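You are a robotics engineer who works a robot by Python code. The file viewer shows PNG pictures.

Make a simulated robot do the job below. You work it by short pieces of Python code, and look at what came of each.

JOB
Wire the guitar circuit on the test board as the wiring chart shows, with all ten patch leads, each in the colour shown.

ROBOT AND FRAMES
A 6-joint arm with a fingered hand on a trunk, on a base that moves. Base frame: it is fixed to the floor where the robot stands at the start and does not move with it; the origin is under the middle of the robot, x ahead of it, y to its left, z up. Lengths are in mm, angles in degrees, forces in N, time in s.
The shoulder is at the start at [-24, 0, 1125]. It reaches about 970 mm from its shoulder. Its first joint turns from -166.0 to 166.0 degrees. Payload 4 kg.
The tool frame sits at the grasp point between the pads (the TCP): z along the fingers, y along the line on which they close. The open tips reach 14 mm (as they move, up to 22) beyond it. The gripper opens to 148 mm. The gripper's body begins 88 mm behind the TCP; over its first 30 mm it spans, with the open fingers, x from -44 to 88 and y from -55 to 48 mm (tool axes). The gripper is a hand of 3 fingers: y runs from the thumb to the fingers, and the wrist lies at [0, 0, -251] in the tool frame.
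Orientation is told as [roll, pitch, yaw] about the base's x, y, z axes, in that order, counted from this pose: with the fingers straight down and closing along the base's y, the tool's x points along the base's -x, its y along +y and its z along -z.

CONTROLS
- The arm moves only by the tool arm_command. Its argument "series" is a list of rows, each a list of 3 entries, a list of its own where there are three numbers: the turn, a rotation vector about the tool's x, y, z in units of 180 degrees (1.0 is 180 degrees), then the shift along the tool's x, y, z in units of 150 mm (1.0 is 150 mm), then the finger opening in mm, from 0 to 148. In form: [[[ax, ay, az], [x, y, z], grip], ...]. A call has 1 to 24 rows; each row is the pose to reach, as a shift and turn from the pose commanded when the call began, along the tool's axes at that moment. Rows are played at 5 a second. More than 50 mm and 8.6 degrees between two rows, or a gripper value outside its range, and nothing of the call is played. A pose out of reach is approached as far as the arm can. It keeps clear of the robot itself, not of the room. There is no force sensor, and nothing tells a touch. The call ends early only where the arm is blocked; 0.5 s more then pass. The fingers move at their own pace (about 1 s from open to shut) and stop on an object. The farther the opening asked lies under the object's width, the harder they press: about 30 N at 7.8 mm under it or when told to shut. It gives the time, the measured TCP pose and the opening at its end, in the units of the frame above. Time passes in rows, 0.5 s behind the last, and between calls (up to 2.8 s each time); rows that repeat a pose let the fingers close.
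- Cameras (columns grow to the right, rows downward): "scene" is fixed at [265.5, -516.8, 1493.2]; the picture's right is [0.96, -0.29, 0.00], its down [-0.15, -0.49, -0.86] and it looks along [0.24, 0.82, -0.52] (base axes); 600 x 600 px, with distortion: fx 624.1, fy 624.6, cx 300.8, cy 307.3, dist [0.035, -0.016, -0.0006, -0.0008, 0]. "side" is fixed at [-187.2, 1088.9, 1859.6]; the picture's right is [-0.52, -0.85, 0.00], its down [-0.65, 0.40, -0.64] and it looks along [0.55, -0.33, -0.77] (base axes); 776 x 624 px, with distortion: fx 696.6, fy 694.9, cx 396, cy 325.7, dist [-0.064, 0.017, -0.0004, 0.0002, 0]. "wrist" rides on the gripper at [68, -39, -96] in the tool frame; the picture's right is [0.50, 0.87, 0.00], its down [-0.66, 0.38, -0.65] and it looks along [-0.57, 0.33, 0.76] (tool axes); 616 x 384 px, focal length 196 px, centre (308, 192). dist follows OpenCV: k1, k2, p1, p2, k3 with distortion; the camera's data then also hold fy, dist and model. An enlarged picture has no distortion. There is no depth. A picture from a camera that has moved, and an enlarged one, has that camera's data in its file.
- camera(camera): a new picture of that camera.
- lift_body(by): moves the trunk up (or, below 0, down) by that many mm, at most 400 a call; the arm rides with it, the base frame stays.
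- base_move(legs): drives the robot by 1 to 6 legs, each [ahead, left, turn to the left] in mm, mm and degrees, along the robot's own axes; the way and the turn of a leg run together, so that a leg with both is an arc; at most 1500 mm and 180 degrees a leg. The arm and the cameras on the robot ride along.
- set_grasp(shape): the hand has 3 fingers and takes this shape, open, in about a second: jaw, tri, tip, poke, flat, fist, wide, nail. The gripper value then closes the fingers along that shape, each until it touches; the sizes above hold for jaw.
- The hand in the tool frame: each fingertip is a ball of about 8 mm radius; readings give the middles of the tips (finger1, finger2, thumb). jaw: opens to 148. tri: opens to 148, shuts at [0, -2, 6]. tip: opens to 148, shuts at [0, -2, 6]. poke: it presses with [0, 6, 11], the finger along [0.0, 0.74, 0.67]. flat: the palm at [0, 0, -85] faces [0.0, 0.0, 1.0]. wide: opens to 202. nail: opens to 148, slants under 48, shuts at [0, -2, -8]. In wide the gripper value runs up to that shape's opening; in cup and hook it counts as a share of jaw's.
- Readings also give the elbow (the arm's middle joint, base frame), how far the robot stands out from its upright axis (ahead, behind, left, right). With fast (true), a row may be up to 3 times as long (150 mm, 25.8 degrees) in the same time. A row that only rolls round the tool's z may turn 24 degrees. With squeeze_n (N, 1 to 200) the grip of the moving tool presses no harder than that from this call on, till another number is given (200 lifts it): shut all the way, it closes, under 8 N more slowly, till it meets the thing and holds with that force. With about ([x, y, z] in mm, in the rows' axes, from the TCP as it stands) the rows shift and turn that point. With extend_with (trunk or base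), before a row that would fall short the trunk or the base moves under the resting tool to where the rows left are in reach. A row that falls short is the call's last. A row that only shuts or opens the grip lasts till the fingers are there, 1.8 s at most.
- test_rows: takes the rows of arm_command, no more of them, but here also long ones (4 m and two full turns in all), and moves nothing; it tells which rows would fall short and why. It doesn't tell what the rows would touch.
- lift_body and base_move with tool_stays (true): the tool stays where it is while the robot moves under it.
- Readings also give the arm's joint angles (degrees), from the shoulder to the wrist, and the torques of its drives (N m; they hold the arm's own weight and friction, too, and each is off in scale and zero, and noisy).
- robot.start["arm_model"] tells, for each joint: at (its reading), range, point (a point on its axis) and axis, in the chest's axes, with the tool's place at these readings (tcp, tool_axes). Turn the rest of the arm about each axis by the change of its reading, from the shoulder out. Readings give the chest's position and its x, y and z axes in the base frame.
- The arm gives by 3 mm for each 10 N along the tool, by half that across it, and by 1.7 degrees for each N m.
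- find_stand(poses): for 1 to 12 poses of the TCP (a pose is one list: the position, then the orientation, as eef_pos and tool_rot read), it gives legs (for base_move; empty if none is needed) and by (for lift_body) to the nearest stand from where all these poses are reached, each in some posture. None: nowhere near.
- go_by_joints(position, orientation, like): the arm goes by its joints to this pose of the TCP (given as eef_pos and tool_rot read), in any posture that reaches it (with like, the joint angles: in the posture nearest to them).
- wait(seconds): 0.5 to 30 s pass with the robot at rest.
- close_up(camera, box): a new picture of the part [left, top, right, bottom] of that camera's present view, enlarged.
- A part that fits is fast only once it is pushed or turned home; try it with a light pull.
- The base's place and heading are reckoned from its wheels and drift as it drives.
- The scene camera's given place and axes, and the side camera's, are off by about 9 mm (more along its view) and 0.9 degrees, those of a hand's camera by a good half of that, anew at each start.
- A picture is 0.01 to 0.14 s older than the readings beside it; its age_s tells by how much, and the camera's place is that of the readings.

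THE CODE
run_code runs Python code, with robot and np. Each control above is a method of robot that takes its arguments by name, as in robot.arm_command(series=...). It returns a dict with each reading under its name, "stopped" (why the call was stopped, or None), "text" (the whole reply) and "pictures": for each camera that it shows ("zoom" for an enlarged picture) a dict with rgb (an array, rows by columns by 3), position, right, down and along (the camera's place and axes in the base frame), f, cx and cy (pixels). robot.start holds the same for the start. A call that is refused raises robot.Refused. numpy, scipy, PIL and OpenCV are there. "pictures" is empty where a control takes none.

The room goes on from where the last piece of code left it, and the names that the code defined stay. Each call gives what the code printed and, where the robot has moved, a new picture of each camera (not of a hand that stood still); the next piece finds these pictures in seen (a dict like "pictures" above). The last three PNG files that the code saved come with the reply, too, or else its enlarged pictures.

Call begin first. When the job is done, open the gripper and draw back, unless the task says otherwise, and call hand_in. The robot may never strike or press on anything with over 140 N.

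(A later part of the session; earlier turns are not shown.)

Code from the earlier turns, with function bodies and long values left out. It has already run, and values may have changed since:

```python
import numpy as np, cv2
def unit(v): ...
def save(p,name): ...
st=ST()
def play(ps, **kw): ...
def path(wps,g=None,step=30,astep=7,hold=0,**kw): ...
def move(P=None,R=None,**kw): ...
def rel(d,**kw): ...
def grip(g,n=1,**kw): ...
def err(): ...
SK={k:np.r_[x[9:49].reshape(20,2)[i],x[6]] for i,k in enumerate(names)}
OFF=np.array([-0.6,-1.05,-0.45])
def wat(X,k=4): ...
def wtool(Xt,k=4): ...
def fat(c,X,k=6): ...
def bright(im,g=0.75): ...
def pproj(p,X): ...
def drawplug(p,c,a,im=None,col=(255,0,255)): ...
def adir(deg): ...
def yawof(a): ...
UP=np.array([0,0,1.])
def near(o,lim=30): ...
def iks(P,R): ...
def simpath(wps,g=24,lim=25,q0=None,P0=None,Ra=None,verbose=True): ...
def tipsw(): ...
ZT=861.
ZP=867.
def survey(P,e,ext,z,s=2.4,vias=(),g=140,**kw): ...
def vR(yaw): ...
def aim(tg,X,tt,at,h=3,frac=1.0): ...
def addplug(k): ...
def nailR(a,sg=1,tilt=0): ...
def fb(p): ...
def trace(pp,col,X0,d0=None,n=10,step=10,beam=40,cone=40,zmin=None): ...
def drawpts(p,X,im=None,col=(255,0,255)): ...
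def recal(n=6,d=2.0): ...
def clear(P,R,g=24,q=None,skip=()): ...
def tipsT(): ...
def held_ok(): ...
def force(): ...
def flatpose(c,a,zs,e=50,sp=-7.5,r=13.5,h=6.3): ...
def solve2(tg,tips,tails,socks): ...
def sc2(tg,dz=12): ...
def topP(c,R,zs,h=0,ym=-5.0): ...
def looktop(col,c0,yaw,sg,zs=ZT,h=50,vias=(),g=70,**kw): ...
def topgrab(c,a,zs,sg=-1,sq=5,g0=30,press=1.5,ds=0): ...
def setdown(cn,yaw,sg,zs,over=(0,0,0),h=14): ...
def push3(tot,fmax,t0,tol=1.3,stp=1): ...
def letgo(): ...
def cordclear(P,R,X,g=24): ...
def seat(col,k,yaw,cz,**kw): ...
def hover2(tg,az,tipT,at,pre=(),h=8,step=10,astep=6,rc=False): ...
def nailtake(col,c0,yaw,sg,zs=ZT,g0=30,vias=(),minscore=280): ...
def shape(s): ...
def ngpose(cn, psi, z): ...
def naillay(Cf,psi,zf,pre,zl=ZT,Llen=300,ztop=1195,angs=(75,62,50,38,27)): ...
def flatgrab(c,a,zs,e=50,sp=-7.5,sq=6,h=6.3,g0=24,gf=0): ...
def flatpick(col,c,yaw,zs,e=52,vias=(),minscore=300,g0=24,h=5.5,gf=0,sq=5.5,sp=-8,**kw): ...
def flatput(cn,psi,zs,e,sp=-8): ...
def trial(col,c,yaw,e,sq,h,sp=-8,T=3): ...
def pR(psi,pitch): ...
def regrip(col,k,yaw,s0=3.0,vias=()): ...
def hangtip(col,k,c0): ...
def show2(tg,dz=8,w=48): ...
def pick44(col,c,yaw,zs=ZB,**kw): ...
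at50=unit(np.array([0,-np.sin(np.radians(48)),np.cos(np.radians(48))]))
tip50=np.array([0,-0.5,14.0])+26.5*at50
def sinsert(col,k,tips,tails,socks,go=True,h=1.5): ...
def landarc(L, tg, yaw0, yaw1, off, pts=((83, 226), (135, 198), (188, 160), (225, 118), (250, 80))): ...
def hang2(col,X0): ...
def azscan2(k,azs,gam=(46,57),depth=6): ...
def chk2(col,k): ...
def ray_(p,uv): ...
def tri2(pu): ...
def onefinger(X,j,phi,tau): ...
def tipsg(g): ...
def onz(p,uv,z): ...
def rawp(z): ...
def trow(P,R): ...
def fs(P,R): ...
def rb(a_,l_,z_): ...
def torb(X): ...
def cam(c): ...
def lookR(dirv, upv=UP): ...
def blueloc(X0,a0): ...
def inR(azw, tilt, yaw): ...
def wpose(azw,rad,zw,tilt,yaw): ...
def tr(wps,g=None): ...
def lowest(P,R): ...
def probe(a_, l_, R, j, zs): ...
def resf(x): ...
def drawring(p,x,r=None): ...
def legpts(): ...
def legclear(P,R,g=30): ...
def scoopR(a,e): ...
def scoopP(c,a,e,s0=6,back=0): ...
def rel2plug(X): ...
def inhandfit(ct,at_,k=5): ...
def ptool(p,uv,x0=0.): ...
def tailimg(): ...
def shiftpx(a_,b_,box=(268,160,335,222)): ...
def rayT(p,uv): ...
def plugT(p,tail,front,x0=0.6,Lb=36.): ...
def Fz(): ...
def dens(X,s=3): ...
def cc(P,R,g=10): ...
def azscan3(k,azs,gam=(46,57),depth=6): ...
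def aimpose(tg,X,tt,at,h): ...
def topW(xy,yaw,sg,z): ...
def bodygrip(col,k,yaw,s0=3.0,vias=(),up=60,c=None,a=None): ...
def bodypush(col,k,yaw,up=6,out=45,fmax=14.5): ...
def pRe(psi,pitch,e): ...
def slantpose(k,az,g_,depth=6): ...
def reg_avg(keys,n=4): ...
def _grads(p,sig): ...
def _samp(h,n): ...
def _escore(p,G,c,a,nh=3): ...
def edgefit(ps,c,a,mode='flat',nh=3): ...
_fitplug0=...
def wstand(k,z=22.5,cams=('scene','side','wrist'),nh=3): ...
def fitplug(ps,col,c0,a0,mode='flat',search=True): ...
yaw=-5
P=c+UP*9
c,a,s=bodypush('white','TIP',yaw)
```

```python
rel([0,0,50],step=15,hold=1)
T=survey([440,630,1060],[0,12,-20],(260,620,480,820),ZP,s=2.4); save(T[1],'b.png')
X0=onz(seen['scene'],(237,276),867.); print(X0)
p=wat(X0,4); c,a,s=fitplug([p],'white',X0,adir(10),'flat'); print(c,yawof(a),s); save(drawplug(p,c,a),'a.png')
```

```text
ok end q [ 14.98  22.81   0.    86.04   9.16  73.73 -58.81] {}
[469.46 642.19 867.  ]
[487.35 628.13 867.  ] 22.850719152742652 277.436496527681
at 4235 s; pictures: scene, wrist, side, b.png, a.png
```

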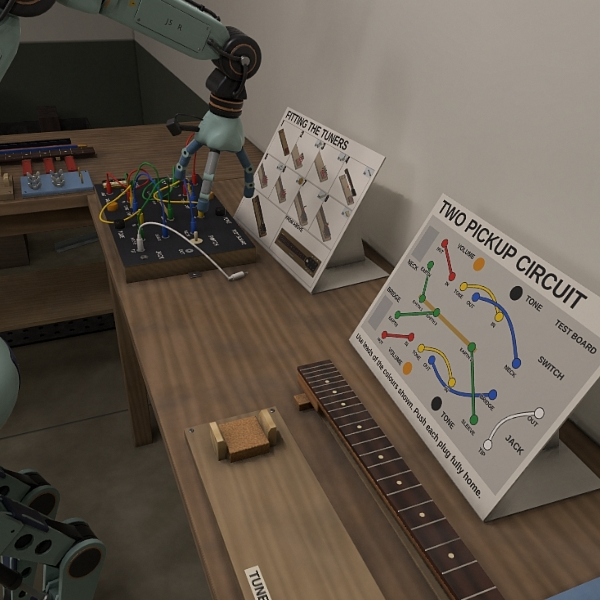

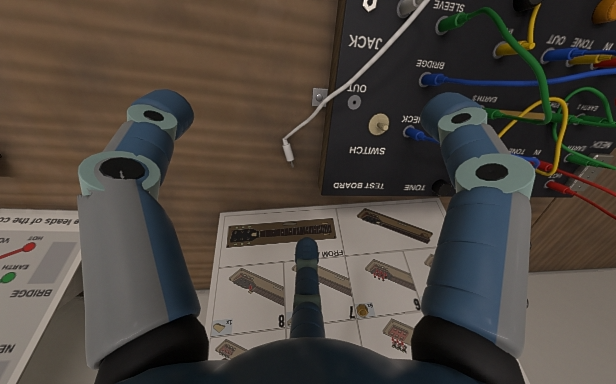

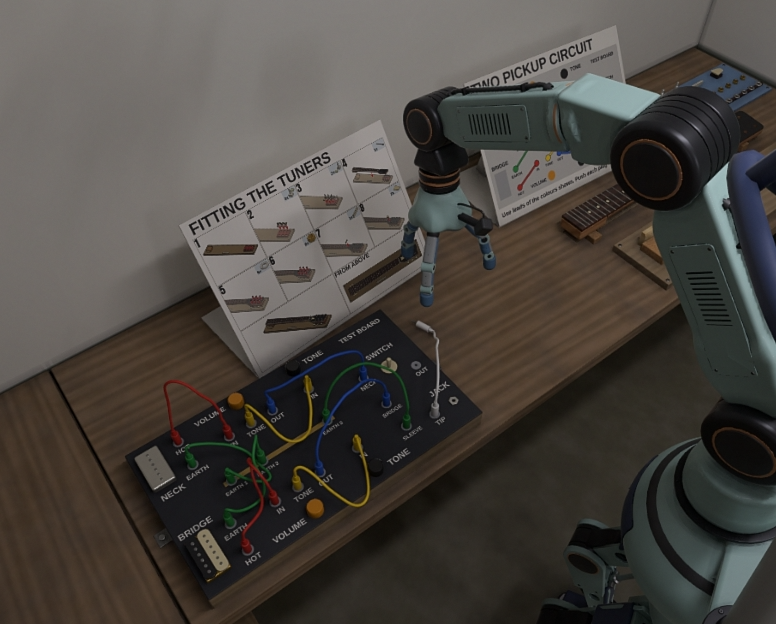

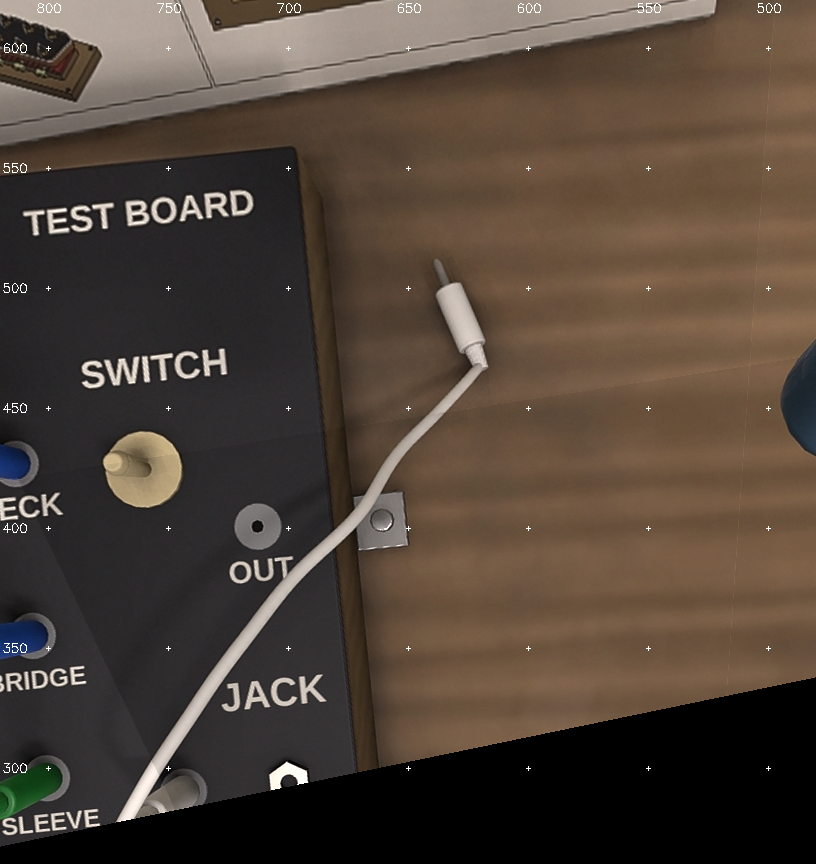

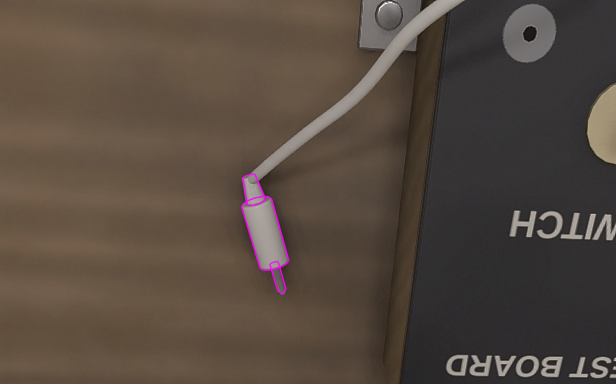

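```python
for sg in (1,-1):
    R=nailR(a,sg); P=topP(c,R,ZT,0); print(sg,{k:(round(v[0]),v[1]) for k,v in near(clear(P,R,30),30).items()},[q[[3,4,5,6]].round().tolist() for q in iks(P,R) if q[5]>0])
for e in (44,47):
    P,R=flatpose(np.array([428,545,867.]),adir(-55),ZT,e); print(e,{k:(round(v[0]),v[1]) for k,v in near(clear(P,R,24),40).items()},[q[3:].round() for q in iks(P,R) if q[5]>0])
R=nailR(a,1); assert clear(topP(c,R,ZT,0),R,30)['board'][0]>5
c,a,s=looktop('white',c[:2],yawof(a),1,zs=ZT,h=60,g=40)
```

```text
1 {'board': (4, 'f2'), 'table': (10, 'f0')} [[93.0, 3.0, 42.0, 82.0]]
-1 {'board': (5, 'f1'), 'table': (10, 'f0')} [[93.0, 2.0, 42.0, -97.0]]
44 {'table': (0, 'f0'), 'board': (34, 'palm')} [array([118., -76.,  48., -25.])]
47 {'table': (0, 'f0'), 'board': (39, 'f1')} [array([119., -74.,  45., -27.])]
Traceback (most recent call last):
  File "code404", line 6, in <module>
    R=nailR(a,1); assert clear(topP(c,R,ZT,0),R,30)['board'][0]>5
                         ^^^^^^^^^^^^^^^^^^^^^^^^^^^^^^^^^^^^^^^^
AssertionError
at 4235 s; pictures: none, as the robot has not moved
```

```python
R=nailR(a,1); print(near(clear(topP(c,R,ZT,0),R,23),30))
c,a,s=looktop('white',c[:2],yawof(a),1,zs=ZT,h=60,g=40)
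recal(4); p=wat(c,4); c,a,s=fitplug([p],'white',c,a,'flat',search=False); save(drawplug(p,c,a),'a.png')
R=nailR(a,1); o=clear(topP(c,R,ZT,0),R,23); print(c,yawof(a),near(o,30)); assert o['board'][0]>5
topgrab(c,a,ZT,sg=1,g0=23); rel([0,-6,16],step=4,hold=1); print(held_ok(),st.r['fingertips'])
```

```text
{'board': (5.5, 'f2'), 'table': (10.0, 'f0')}
  ok end q [13.27 31.99  0.   91.65  2.4  48.73 81.97] {}
plug [486.01 626.21 867.  ] yaw 23.0 score 264 {'board': (5.6, 'f2'), 'table': (9.6, 'f0')} q [13.4 32.4  0.  91.1  2.7 49.3 81.5] [ 0.86  1.17 -1.  ]
recal [ 0.38  1.5  -1.45] [0.49 0.81 0.74] [0.12 0.49 0.21] [0. 0. 0.]
[486.44 627.14 867.  ] 22.955607243835463 {'board': (6.2, 'f2'), 'table': (10.0, 'f0')}
down [0.67 1.35 1.1 ] [7.73 7.17 7.4 ]
shut 15.2 [[9.2, 6.3, 4.1], [-11.2, 7.5, 5.4], [0.3, -15.5, 6.0]] [0.57 1.15 1.1 ] [9.29 7.99 7.43]
True [[8.0, 6.6, 4.9], [-8.3, 7.8, 3.5], [0.3, -15.5, 6.0]]
at 4250 s; pictures: scene, wrist, side, a.png
```

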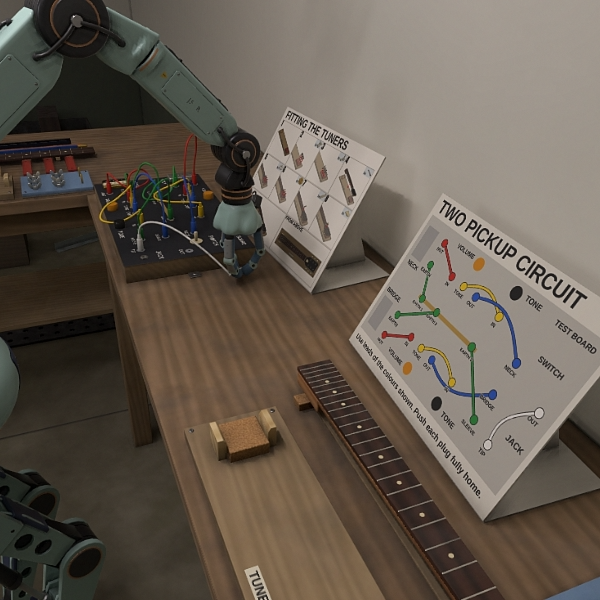

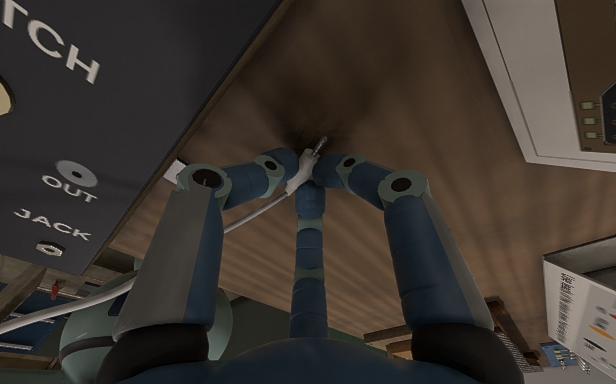

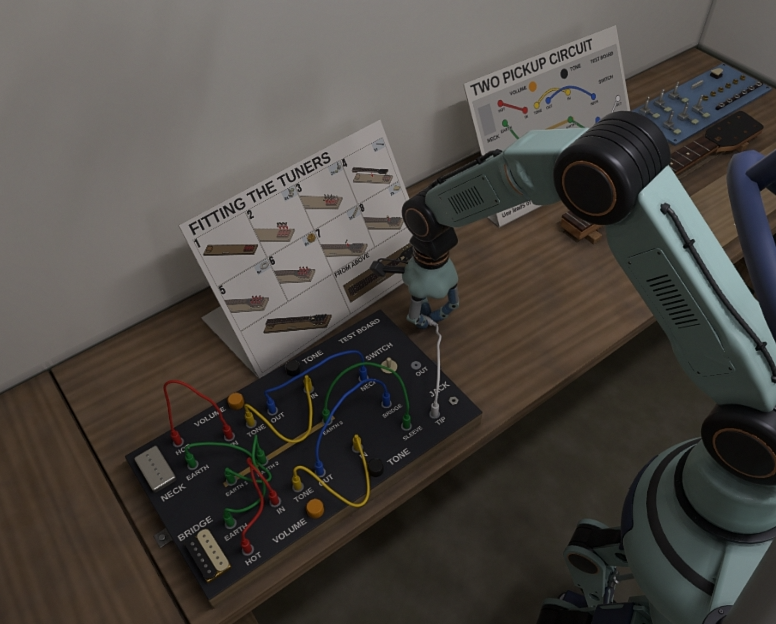

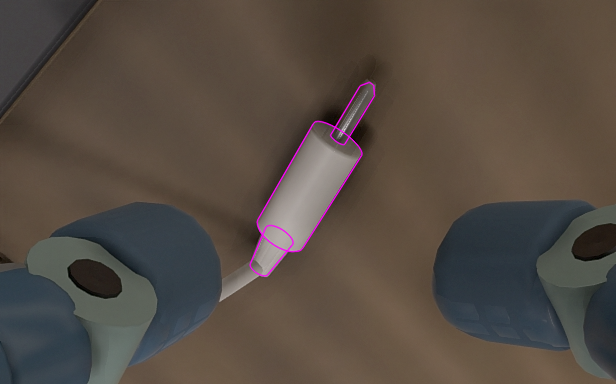

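```python
W=[topW((478,600),10,1,16),topW((450,565),-25,1,15)]
ok,q,w,qs=simpath(W,14); assert ok
path(W,step=6,astep=5,hold=1); print(held_ok(),st.r['fingertips'])
cn=setdown((425,545),-55,1,ZT,h=13)
p=wat(cn,3); c,a,s=fitplug([p],'white',cn,adir(-55),'flat'); print('laid',c,yawof(a),s); save(drawplug(p,c,a),'b.png')
```

```text
ok end q [ 18.67  30.42   0.   105.05   4.15  37.16 122.74] {}
True [[8.0, 6.6, 4.9], [-8.3, 7.8, 3.5], [0.3, -15.5, 6.0]]
  ok end q [ 20.25  29.24   0.   111.36   5.1   32.13 150.16] {'table': (10.5, 'f0')}
[[8.0, 6.6, 4.9], [-8.3, 7.8, 3.5], [0.3, -15.5, 6.0]]
laid [427.13 544.67 867.  ] -53.83066733804489 213.2250916691145
at 4259 s; pictures: scene, wrist, side, b.png
```

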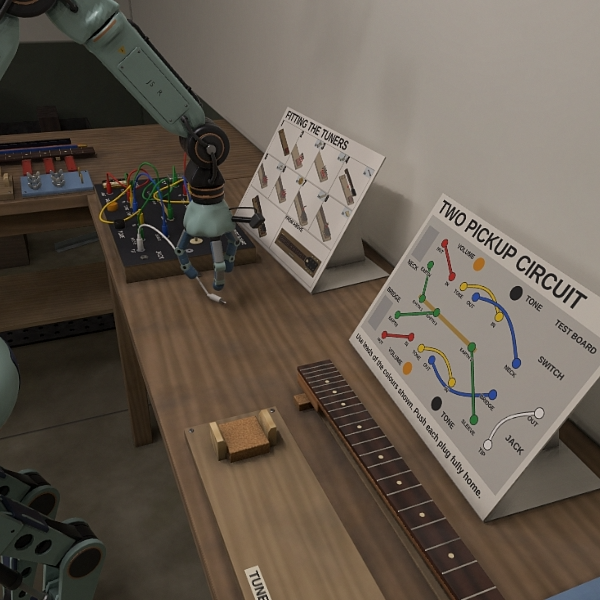

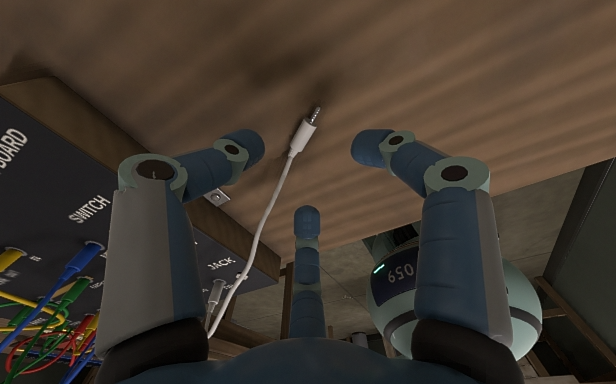

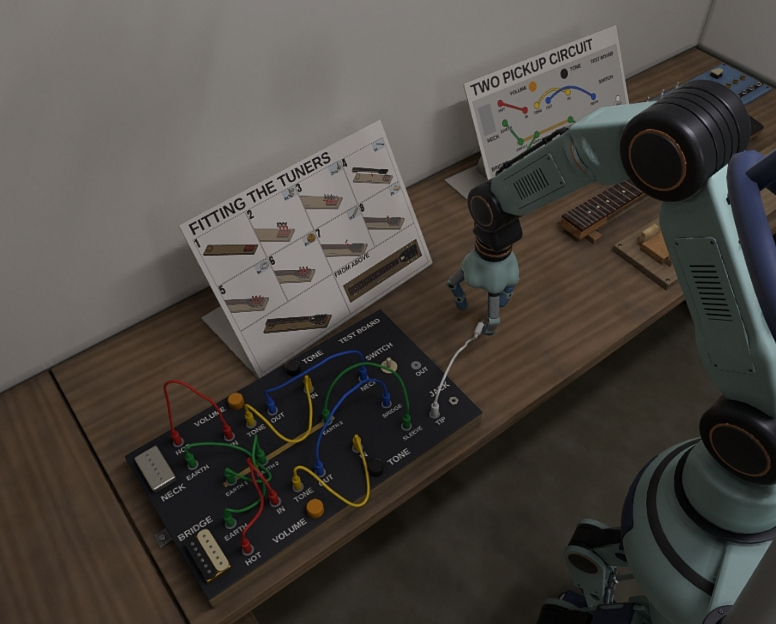

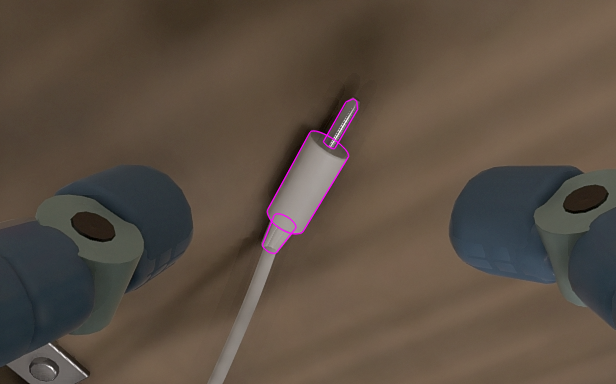

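```python
P,R=flatpose(c,a,ZT,47); o=clear(P,R,24); print(near(o,30))
rel([0,0,50],step=15,hold=1)
ok=flatpick('white',c[:2],yawof(a),ZT,e=47,h=5.3,sq=4.5,minscore=120,vias=[[440,540,1000]]); print(ok)
```

```text
{'table': (0.5, 'f0')}
  ok end q [ -4.7   26.67   0.   120.39 -67.47  48.3  -34.66] {}
plug [425.86 546.3  867.  ] yaw -54.1 score 347 {'table': (0.5, 'f0')} q [ -4.5  26.6   0.  120.6 -68.   48.1 -34.3]
recal [ 1.31  0.73 -0.07] [0.63 0.26 0.6 ] [ 0.04 -0.22  0.09] [0. 0. 0.]
again [426.38 546.82 867.  ] -54.102784461094586
bias [-0.4 -1.4  0.7] tips z [ 8.9  8.2 27.4]
shut [[10.5, 4.8, 4.2], [-8.3, 5.3, 3.9], [-0.2, -10.5, 4.1]] tips z [ 8.3  8.1 18.8]
lifted [[10.5, 4.8, 4.2], [-8.3, 5.3, 3.9], [0.5, -10.1, 3.4]]
False
at 4284 s; pictures: scene, wrist, side, a.png, b.png
```

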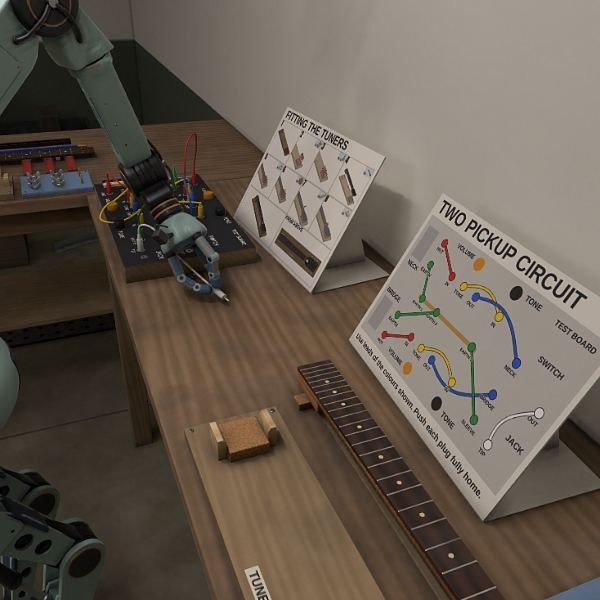

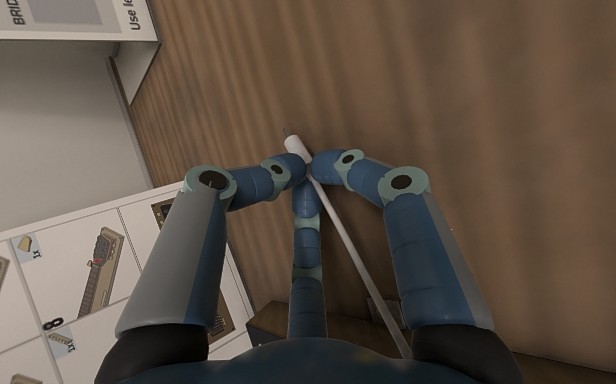

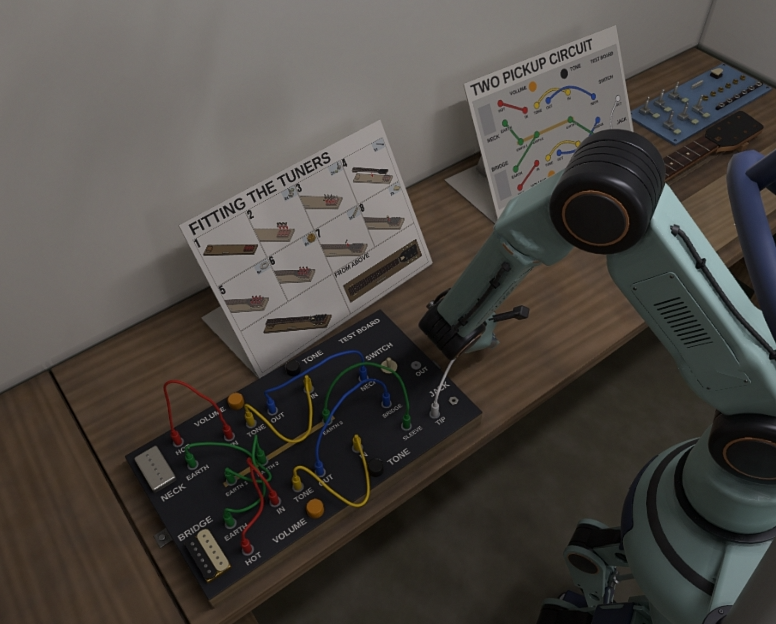

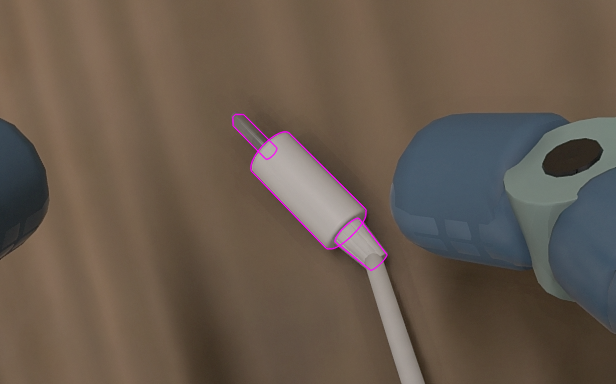

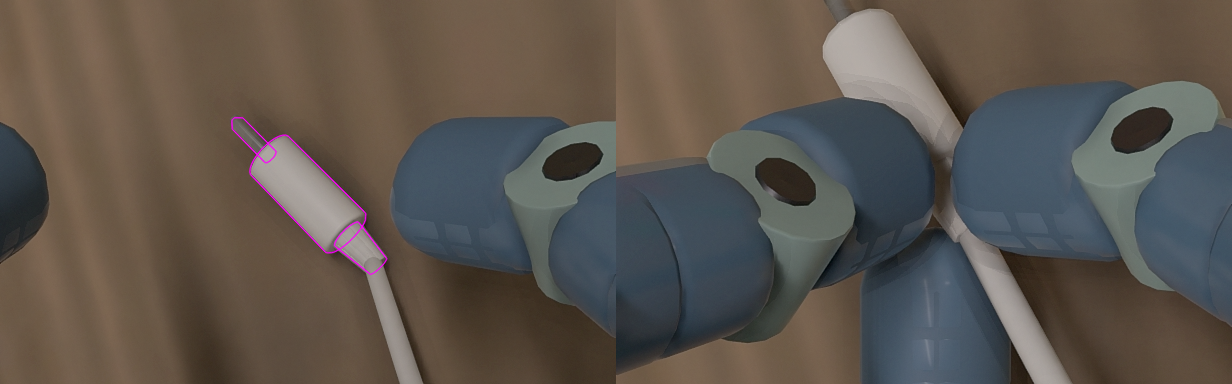

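```python
rel([0,0,-17],step=3,hold=1); grip(16,2); grip(26,3); rel([0,0,12],step=4,hold=1); grip(40,3)
c0_=st.pk[0]+st.pk[1]*10
p=wat(c0_,4); c,a,s=fitplug([p],'white',c0_,st.pk[1],'flat'); print(c,yawof(a),s,(c-st.pk[0])@st.pk[1]); save(drawplug(p,c,a),'a.png')
```

```text
[428.81 534.01 867.  ] -56.554322719648844 310.92305782221746 11.806774137120744
at 4290 s; pictures: scene, wrist, side, a.png
```

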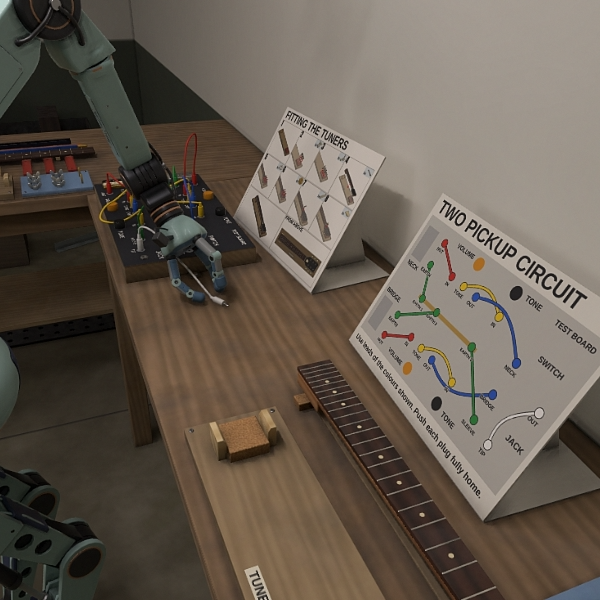

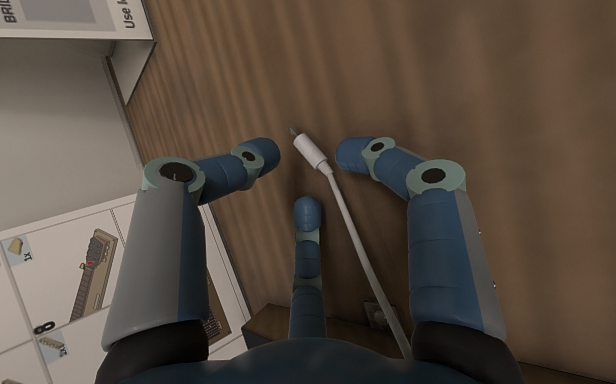

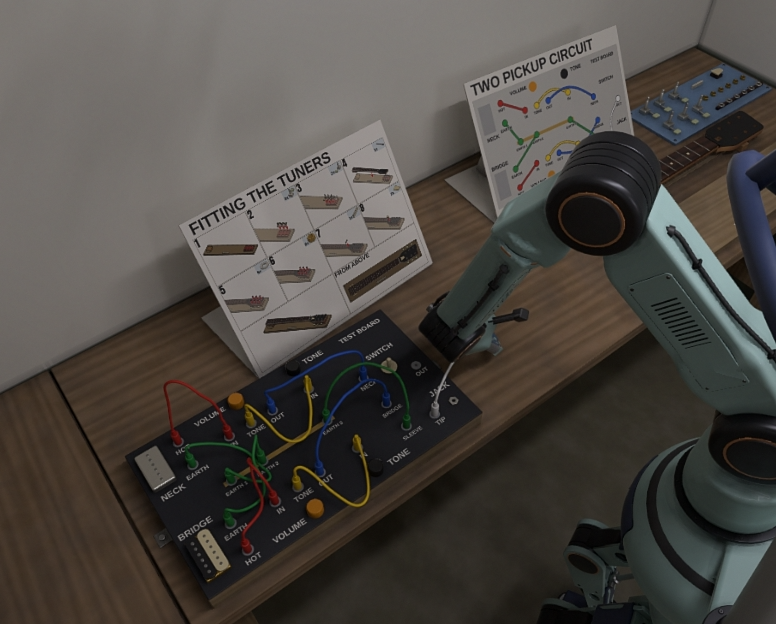

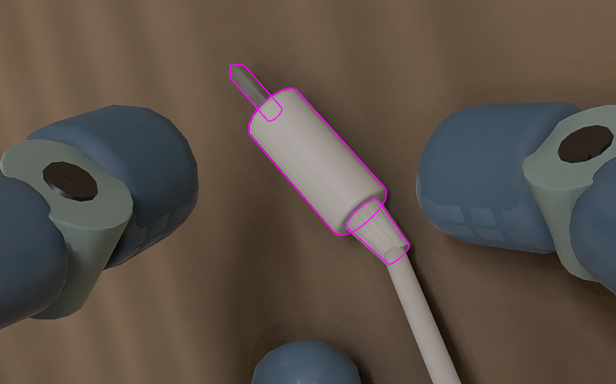

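```python
def flatgrab2(col,c,a,zs,e=47,sp=-8,sq=4.5,h=5.3):
    for it in range(4):
        P0,R=flatpose(c,a,zs,e,sp,8+17,h); P1,_=flatpose(c,a,zs,e,sp,13.5,h); P0[:2]=P1[:2]
        move(P0+UP*2.0-OFF,R,g=34,step=4,astep=3,hold=3)
        p=wat(c,4); c2,a2,s=edgefit([p],c,a,'flat'); d=c2-c; print('it',it,'shift',d.round(1),'yaw %.1f'%yawof(a2),round(s)); c,a=c2,a2
        if np.linalg.norm(d)<1.6: break
    save(drawplug(p,c,a),'a.png')
    D=OFF+(err()[0]-OFF)*np.array([1,1,0.5]); print('bias',(D-OFF).round(1))
    P1,R=flatpose(c,a,zs,e,sp,13.5,h); rows=[]
    for g in (28,24,24,20,20,16,16,12,12):
        Pg,_=flatpose(c,a,zs,e,sp,8+g/2,h); Pg[:2]=P1[:2]; rows+=[(Pg-D,R,g)]
    play(rows,squeeze_n=sq); play([(P1-D,R,0)]*5,squeeze_n=sq)
    print('shut',st.r['fingertips'],'tips z',(tipsw()[:,2]-zs).round(1))
    rel([0,0,20],step=4,hold=2); T=tipsT(); print('lifted',T.tolist()); save(bright(wtool([0,-2,8],5)),'b.png')
    return abs(T[0,0]-T[1,0])>21.5 and T[2,1]<-9.3
print(flatgrab2('white',c,a,ZT))
```

```text
it 0 shift [ 0.8 -0.5  0. ] yaw -56.5 91
bias [-0.7 -1.7 -0.3]
shut [[11.3, 3.9, 4.3], [-11.5, 4.7, 3.9], [-0.5, -12.0, 3.7]] tips z [ 8.4  8.3 19.8]
lifted [[11.1, 5.4, 5.1], [-12.3, 6.5, 3.8], [-0.5, -12.0, 3.7]]
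True
at 4307 s; pictures: scene, wrist, side, a.png, b.png
```

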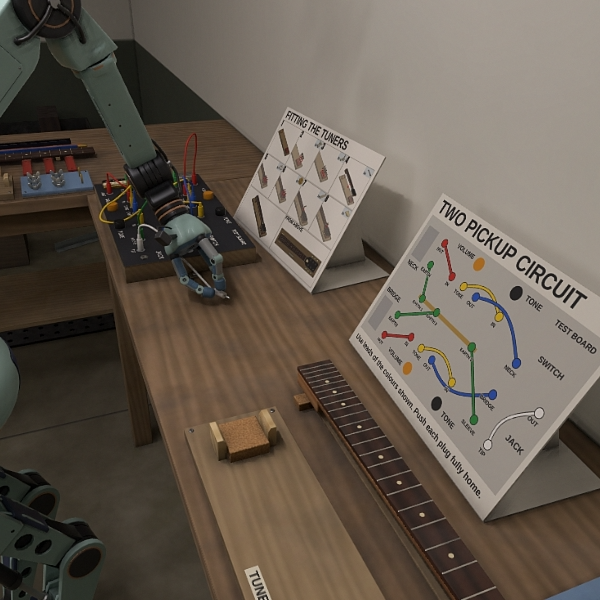

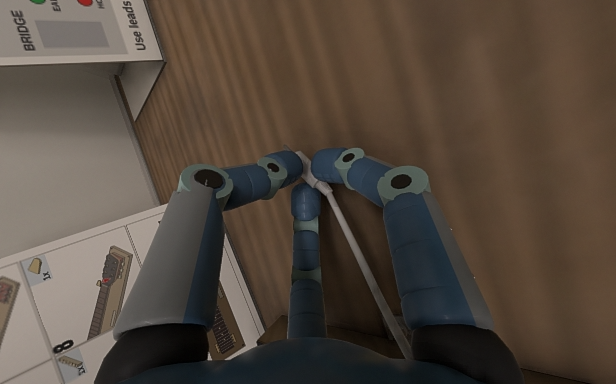

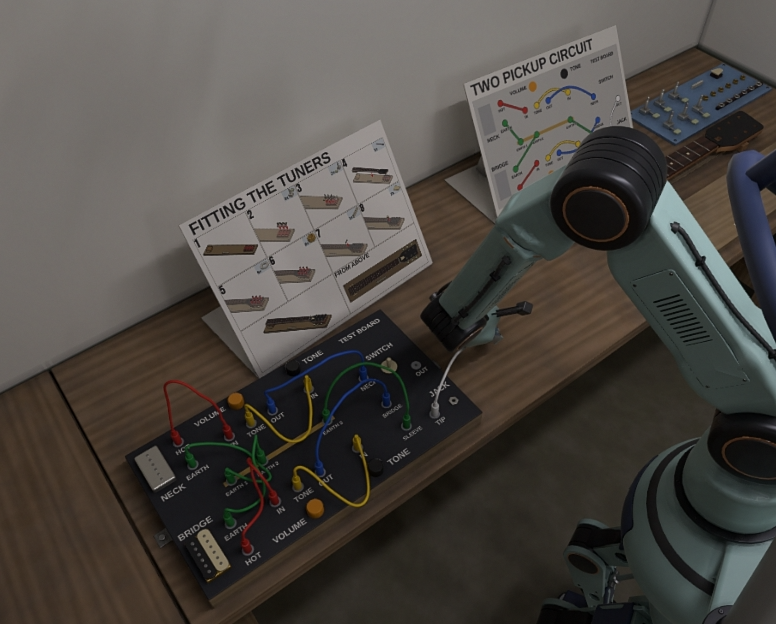

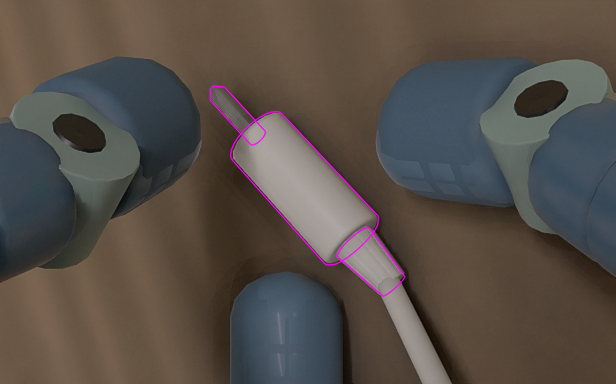

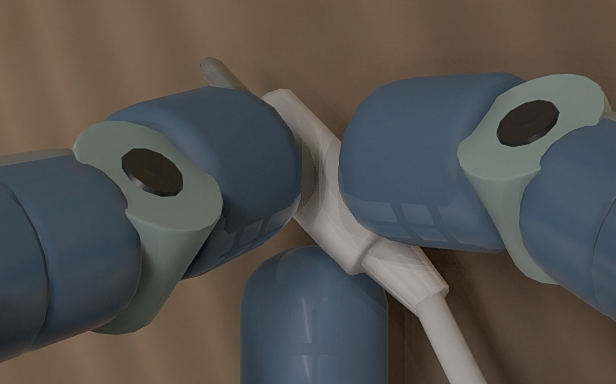

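```python
tg=SK['sOUT']; az=-38
pre=[(np.array([422,565,935.]),pRe(-54,5,47)),(np.array([425,615,958.]),pRe(-47,38,47)),(np.array([414,668,962.]),pRe(-40,68,47))]
for P,R in pre: print({k:round(v[0]) for k,v in near(clear(P,R,10),30).items()},cc(P,R))
hover2(tg,az,tip50,at50,pre,h=9,step=8,astep=5)
```

```text
{} {}
{} {}
{} {}
  ok end q [  18.81   45.5     0.     78.9    36.18   86.23 -147.09] {}
[[11.4, 4.7, 3.8], [-11.6, 6.0, 4.6], [-0.5, -12.0, 3.7]] [-0.1 -2.2 -0.8] [  19.    45.4    0.    79.2   35.9   86.3 -147.2]
at 4316 s; pictures: scene, wrist, side, a.png
```

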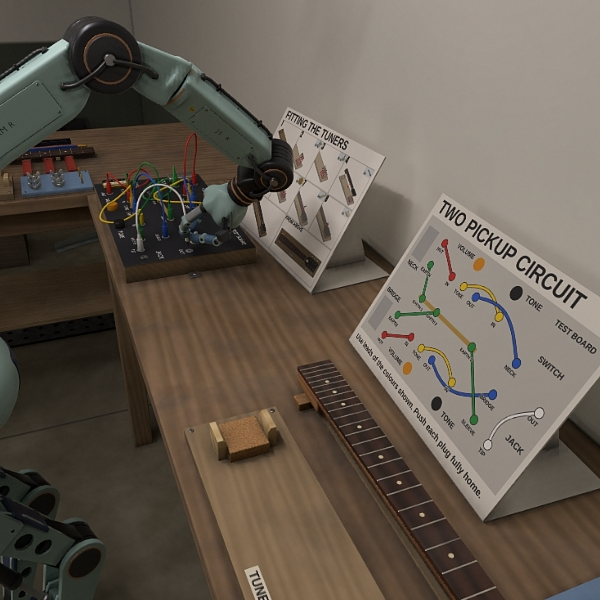

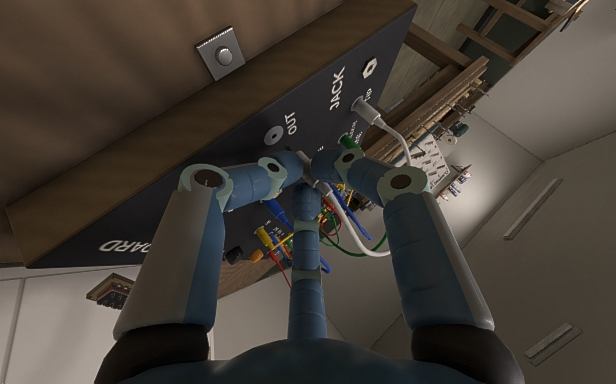

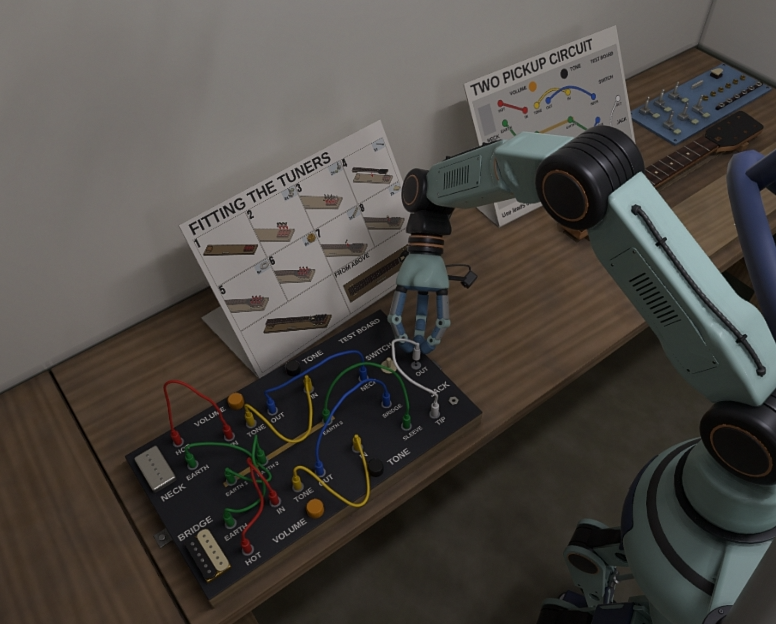

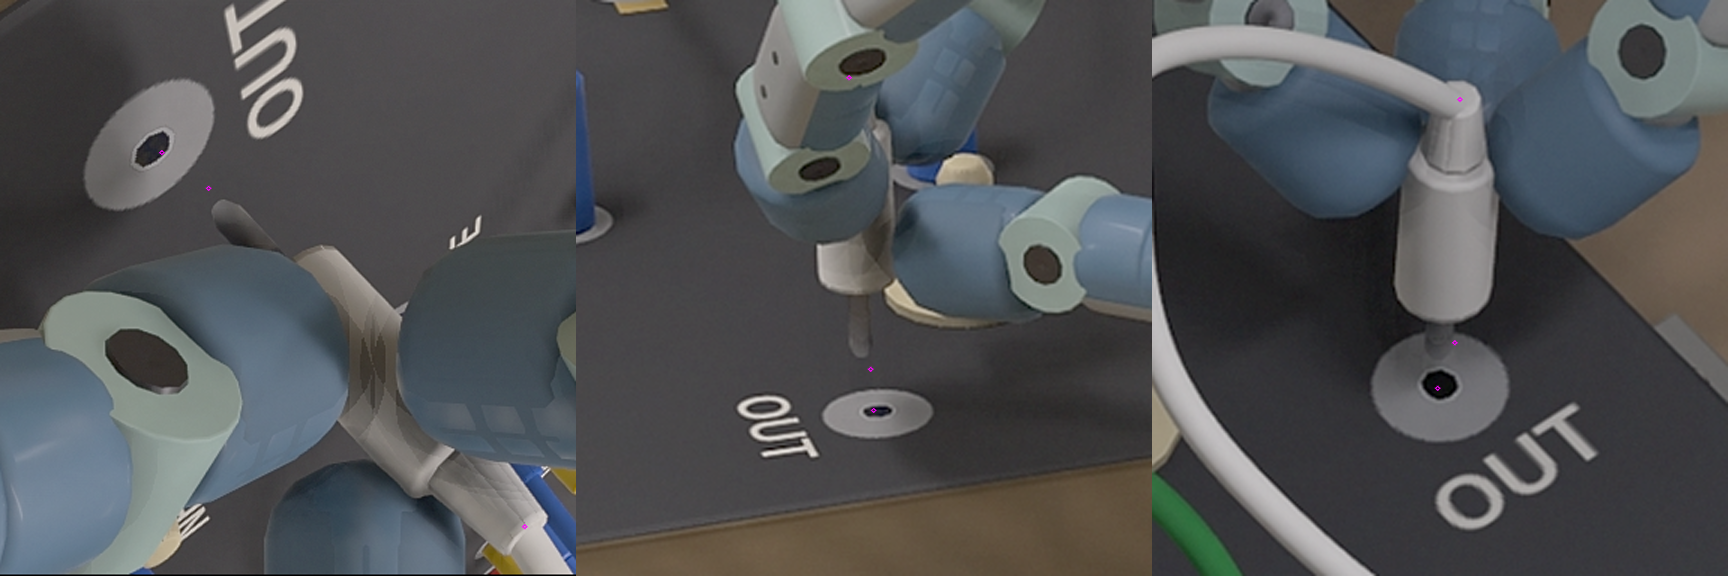

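```python
tips=[(216,204),(861,356),(1437,360)]; tails=[(528,534),None,(1458,101)]; socks=[(152,149),(877,411),(1440,384)]
X,tt,at=solve2(tg,tips,tails,socks)
P,R=aimpose(tg,X,tt,at,-6); o=clear(P,R,10); print({k:(round(v[0]),v[1]) for k,v in near(o,30).items()}); assert o['switch'][0]>8
aim(tg,X,tt,at,1.5); z0=st.Pc[2]
t0=force(); F,dv=push3(4,3.2,t0,2.6); F,dv=push3(6,3.4,t0,2.1); print('depth',z0-st.Pc[2],st.r['fingertips']); save(sc2(tg),'b.png')
```

```text
tip-tg [-1.8   1.89  8.78] [0.01 0.18 0.2 ] tail-tg [-1.15 -0.61 58.99] [0.22 0.22] len 50.3 axis [-0.01  0.05 -1.  ] tool [ -2.31 -17.25  34.19] [-0.03 -0.71  0.7 ]
{'board': (12, 'f2'), 'switch': (22, 'tip1')}
-1 z 938.3 F -1.2 dtips 0.0 | -2 z 936.9 F -1.3 dtips 0.0 | -3 z 936.6 F -1.1 dtips 0.0 | -4 z 935.0 F -1.0 dtips 0.0 | 
-1 z 934.0 F -0.1 dtips 0.0 | -2 z 933.5 F 1.2 dtips 0.0 | -3 z 933.0 F 1.3 dtips 0.0 | -4 z 931.1 F 2.6 dtips 2.1 | -5 z 931.0 F 2.4 dtips 2.1 | -6 z 930.3 F 2.2 dtips 2.1 | 
depth 10.0 [[9.3, 4.4, 3.8], [-12.3, 7.1, 4.4], [-0.5, -12.0, 3.7]]
at 4324 s; pictures: scene, wrist, side, b.png
```

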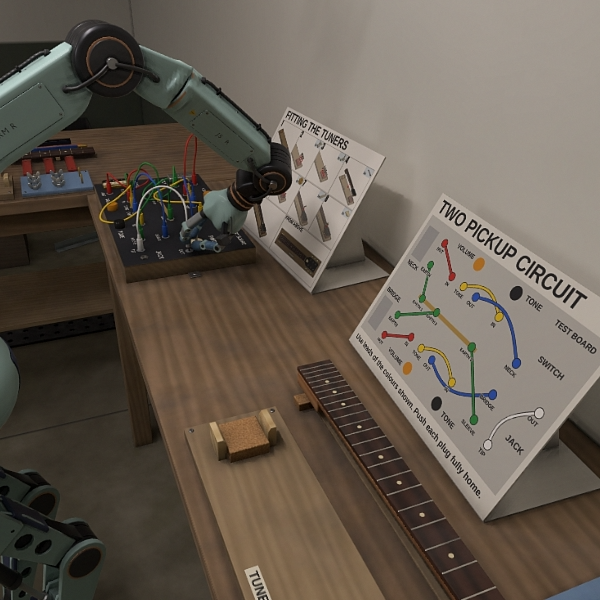

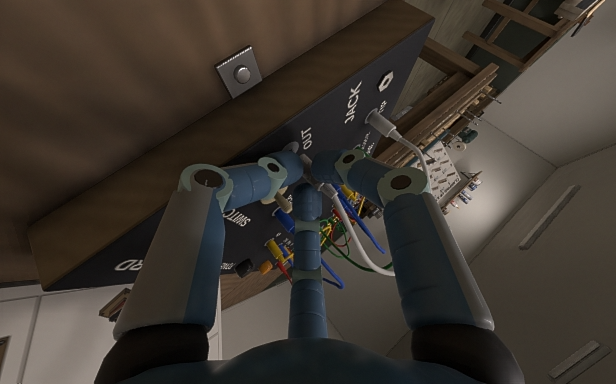

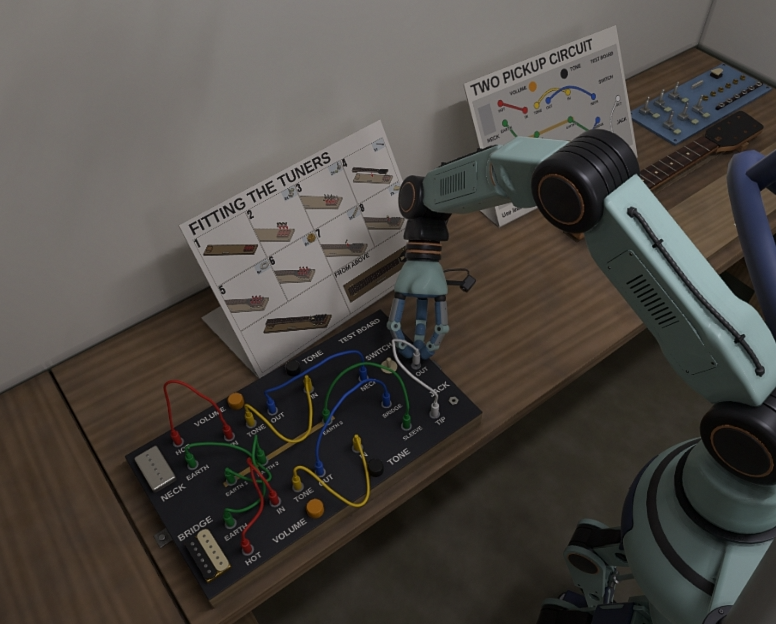

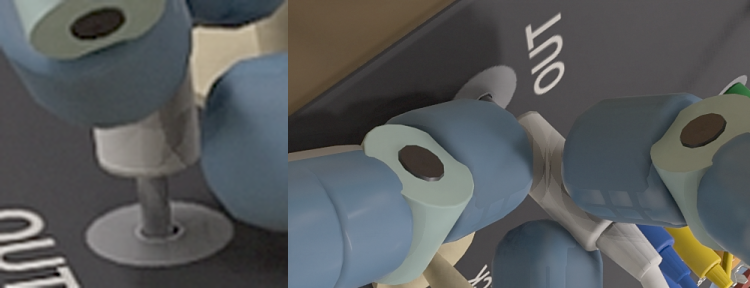

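```python
letgo()
c,a,s=wstand('sOUT')
```

```text
open [[19.7, 12.1, 6.4], [-19.9, 11.2, 6.3], [-0.2, -22.5, 6.2]] [-1.37 -1.66  0.04]
sOUT centre [ 2.   1.5 23.7] axis [-0.06 -0.06 -1.  ] edge score 229
at 4330 s; pictures: scene, wrist, side, a.png
```

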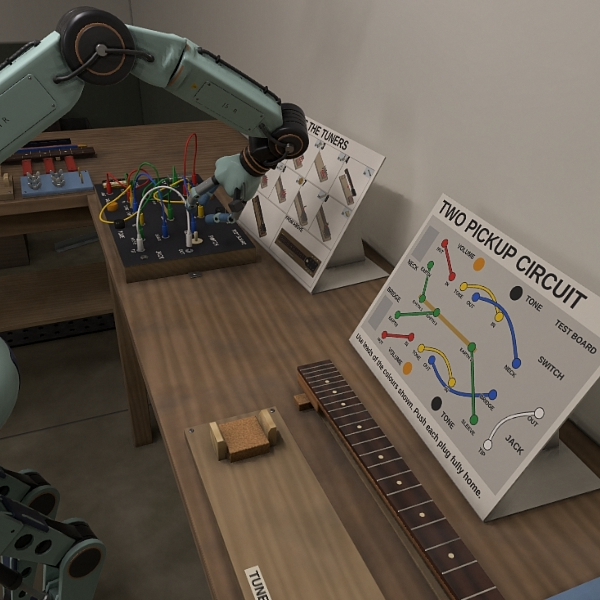

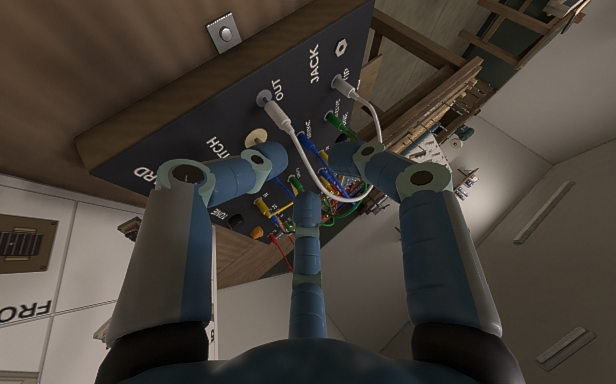

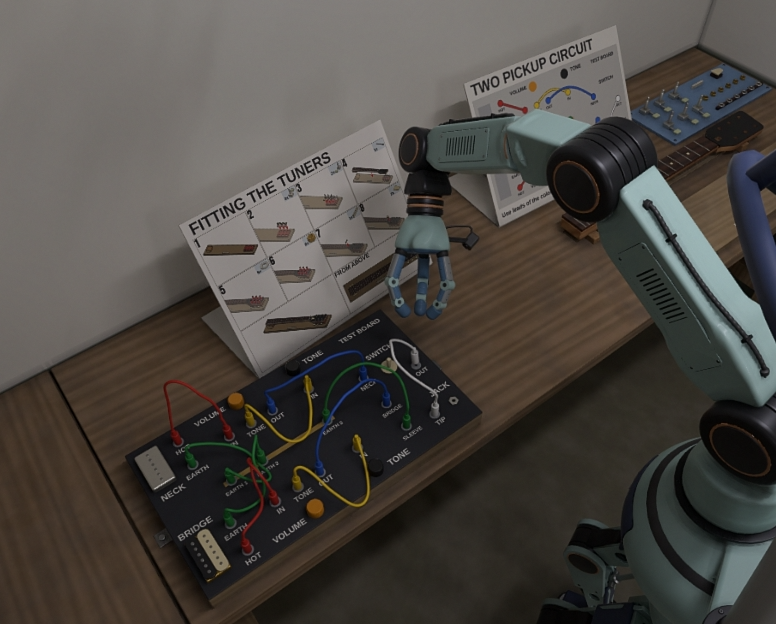

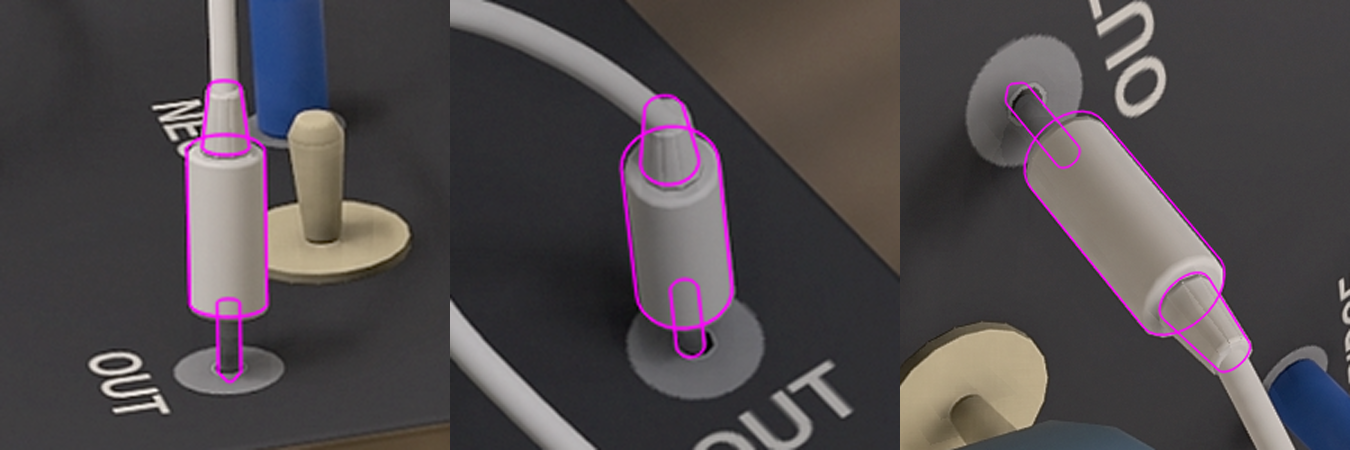

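```python
Xm=np.array([355,730,975.]); pp=[wat(Xm,1.5),fb(fat('side',Xm,6)),fb(fat('scene',Xm,6))]
r=trace(pp,'white',c-a*23,-a,n=24,step=10,cone=40); XW=np.array(r[0] if isinstance(r,tuple) else r); print(XW[::2].round().astype(int).tolist())
save(np.hstack([cv2.resize(drawpts(p,XW),(int(p['rgb'].shape[1]*450/p['rgb'].shape[0]),450)) for p in pp]),'a.png')
for yaw in range(-150,100,10):
    P=c+UP*9; R=vR(yaw)
    sw=min(clear(P,R,32)['switch'][0],clear(P-UP*14,R,10)['switch'][0],clear(P-UP*10,R,30)['switch'][0])
    w=min((cordclear(P+UP*h,R,dens(XW)[4:],32)[:2] for h in (0,20,40,60,80)),key=lambda v:v[0])
    print(yaw,'switch %.0f'%sw,'white %.0f'%w[0],w[1],cc(P,R,32),[q[6].round() for q in iks(P,R) if q[5]>0])
```

```text
[[402, 704, 948], [404, 715, 964], [404, 727, 980], [402, 741, 994], [394, 753, 1007], [380, 759, 1019], [362, 768, 1022], [343, 770, 1018], [326, 763, 1009], [314, 753, 997], [306, 742, 983], [301, 731, 967], [299, 725, 948]]
-150 switch 20 white -1 f2 {} [np.float64(88.0)]
-140 switch 18 white 7 f2 {} [np.float64(78.0)]
-130 switch 15 white 10 tip0 {} [np.float64(68.0)]
-120 switch 12 white 8 tip0 {} [np.float64(58.0)]
-110 switch 7 white 5 tip0 {'grn': (11, 'cam')} [np.float64(48.0)]
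-100 switch 4 white -1 cam {'grn': (5, 'cam')} [np.float64(38.0)]
-90 switch 2 white -6 cam {'grn': (4, 'cam')} [np.float64(28.0)]
-80 switch 2 white -5 cam {'grn': (7, 'cam')} [np.float64(18.0)]
-70 switch 5 white -7 f0 {'grn': (14, 'cam')} [np.float64(8.0)]
-60 switch 10 white -11 f0 {} [np.float64(-2.0)]
-50 switch 13 white -12 f0 {} [np.float64(-12.0)]
-40 switch 16 white -9 f0 {} [np.float64(-22.0)]
-30 switch 20 white -1 f0 {} [np.float64(-32.0)]
-20 switch 18 white 7 f0 {} [np.float64(-42.0)]
-10 switch 15 white 10 tip1 {} [np.float64(-52.0)]
0 switch 12 white 8 tip1 {} [np.float64(-62.0)]
10 switch 7 white 5 tip1 {} [np.float64(-72.0)]
20 switch 4 white 2 tip1 {} [np.float64(-82.0)]
30 switch 2 white -1 tip1 {} [np.float64(-92.0)]
40 switch 2 white -3 tip1 {} [np.float64(-102.0)]
50 switch 5 white -7 f1 {} [np.float64(-112.0)]
60 switch 10 white -11 f1 {} [np.float64(-122.0)]
70 switch 13 white -12 f1 {} [np.float64(-132.0)]
80 switch 16 white -9 f1 {} [np.float64(-142.0)]
90 switch 20 white -1 f1 {} [np.float64(-152.0)]
at 4330 s; pictures: a.png
```

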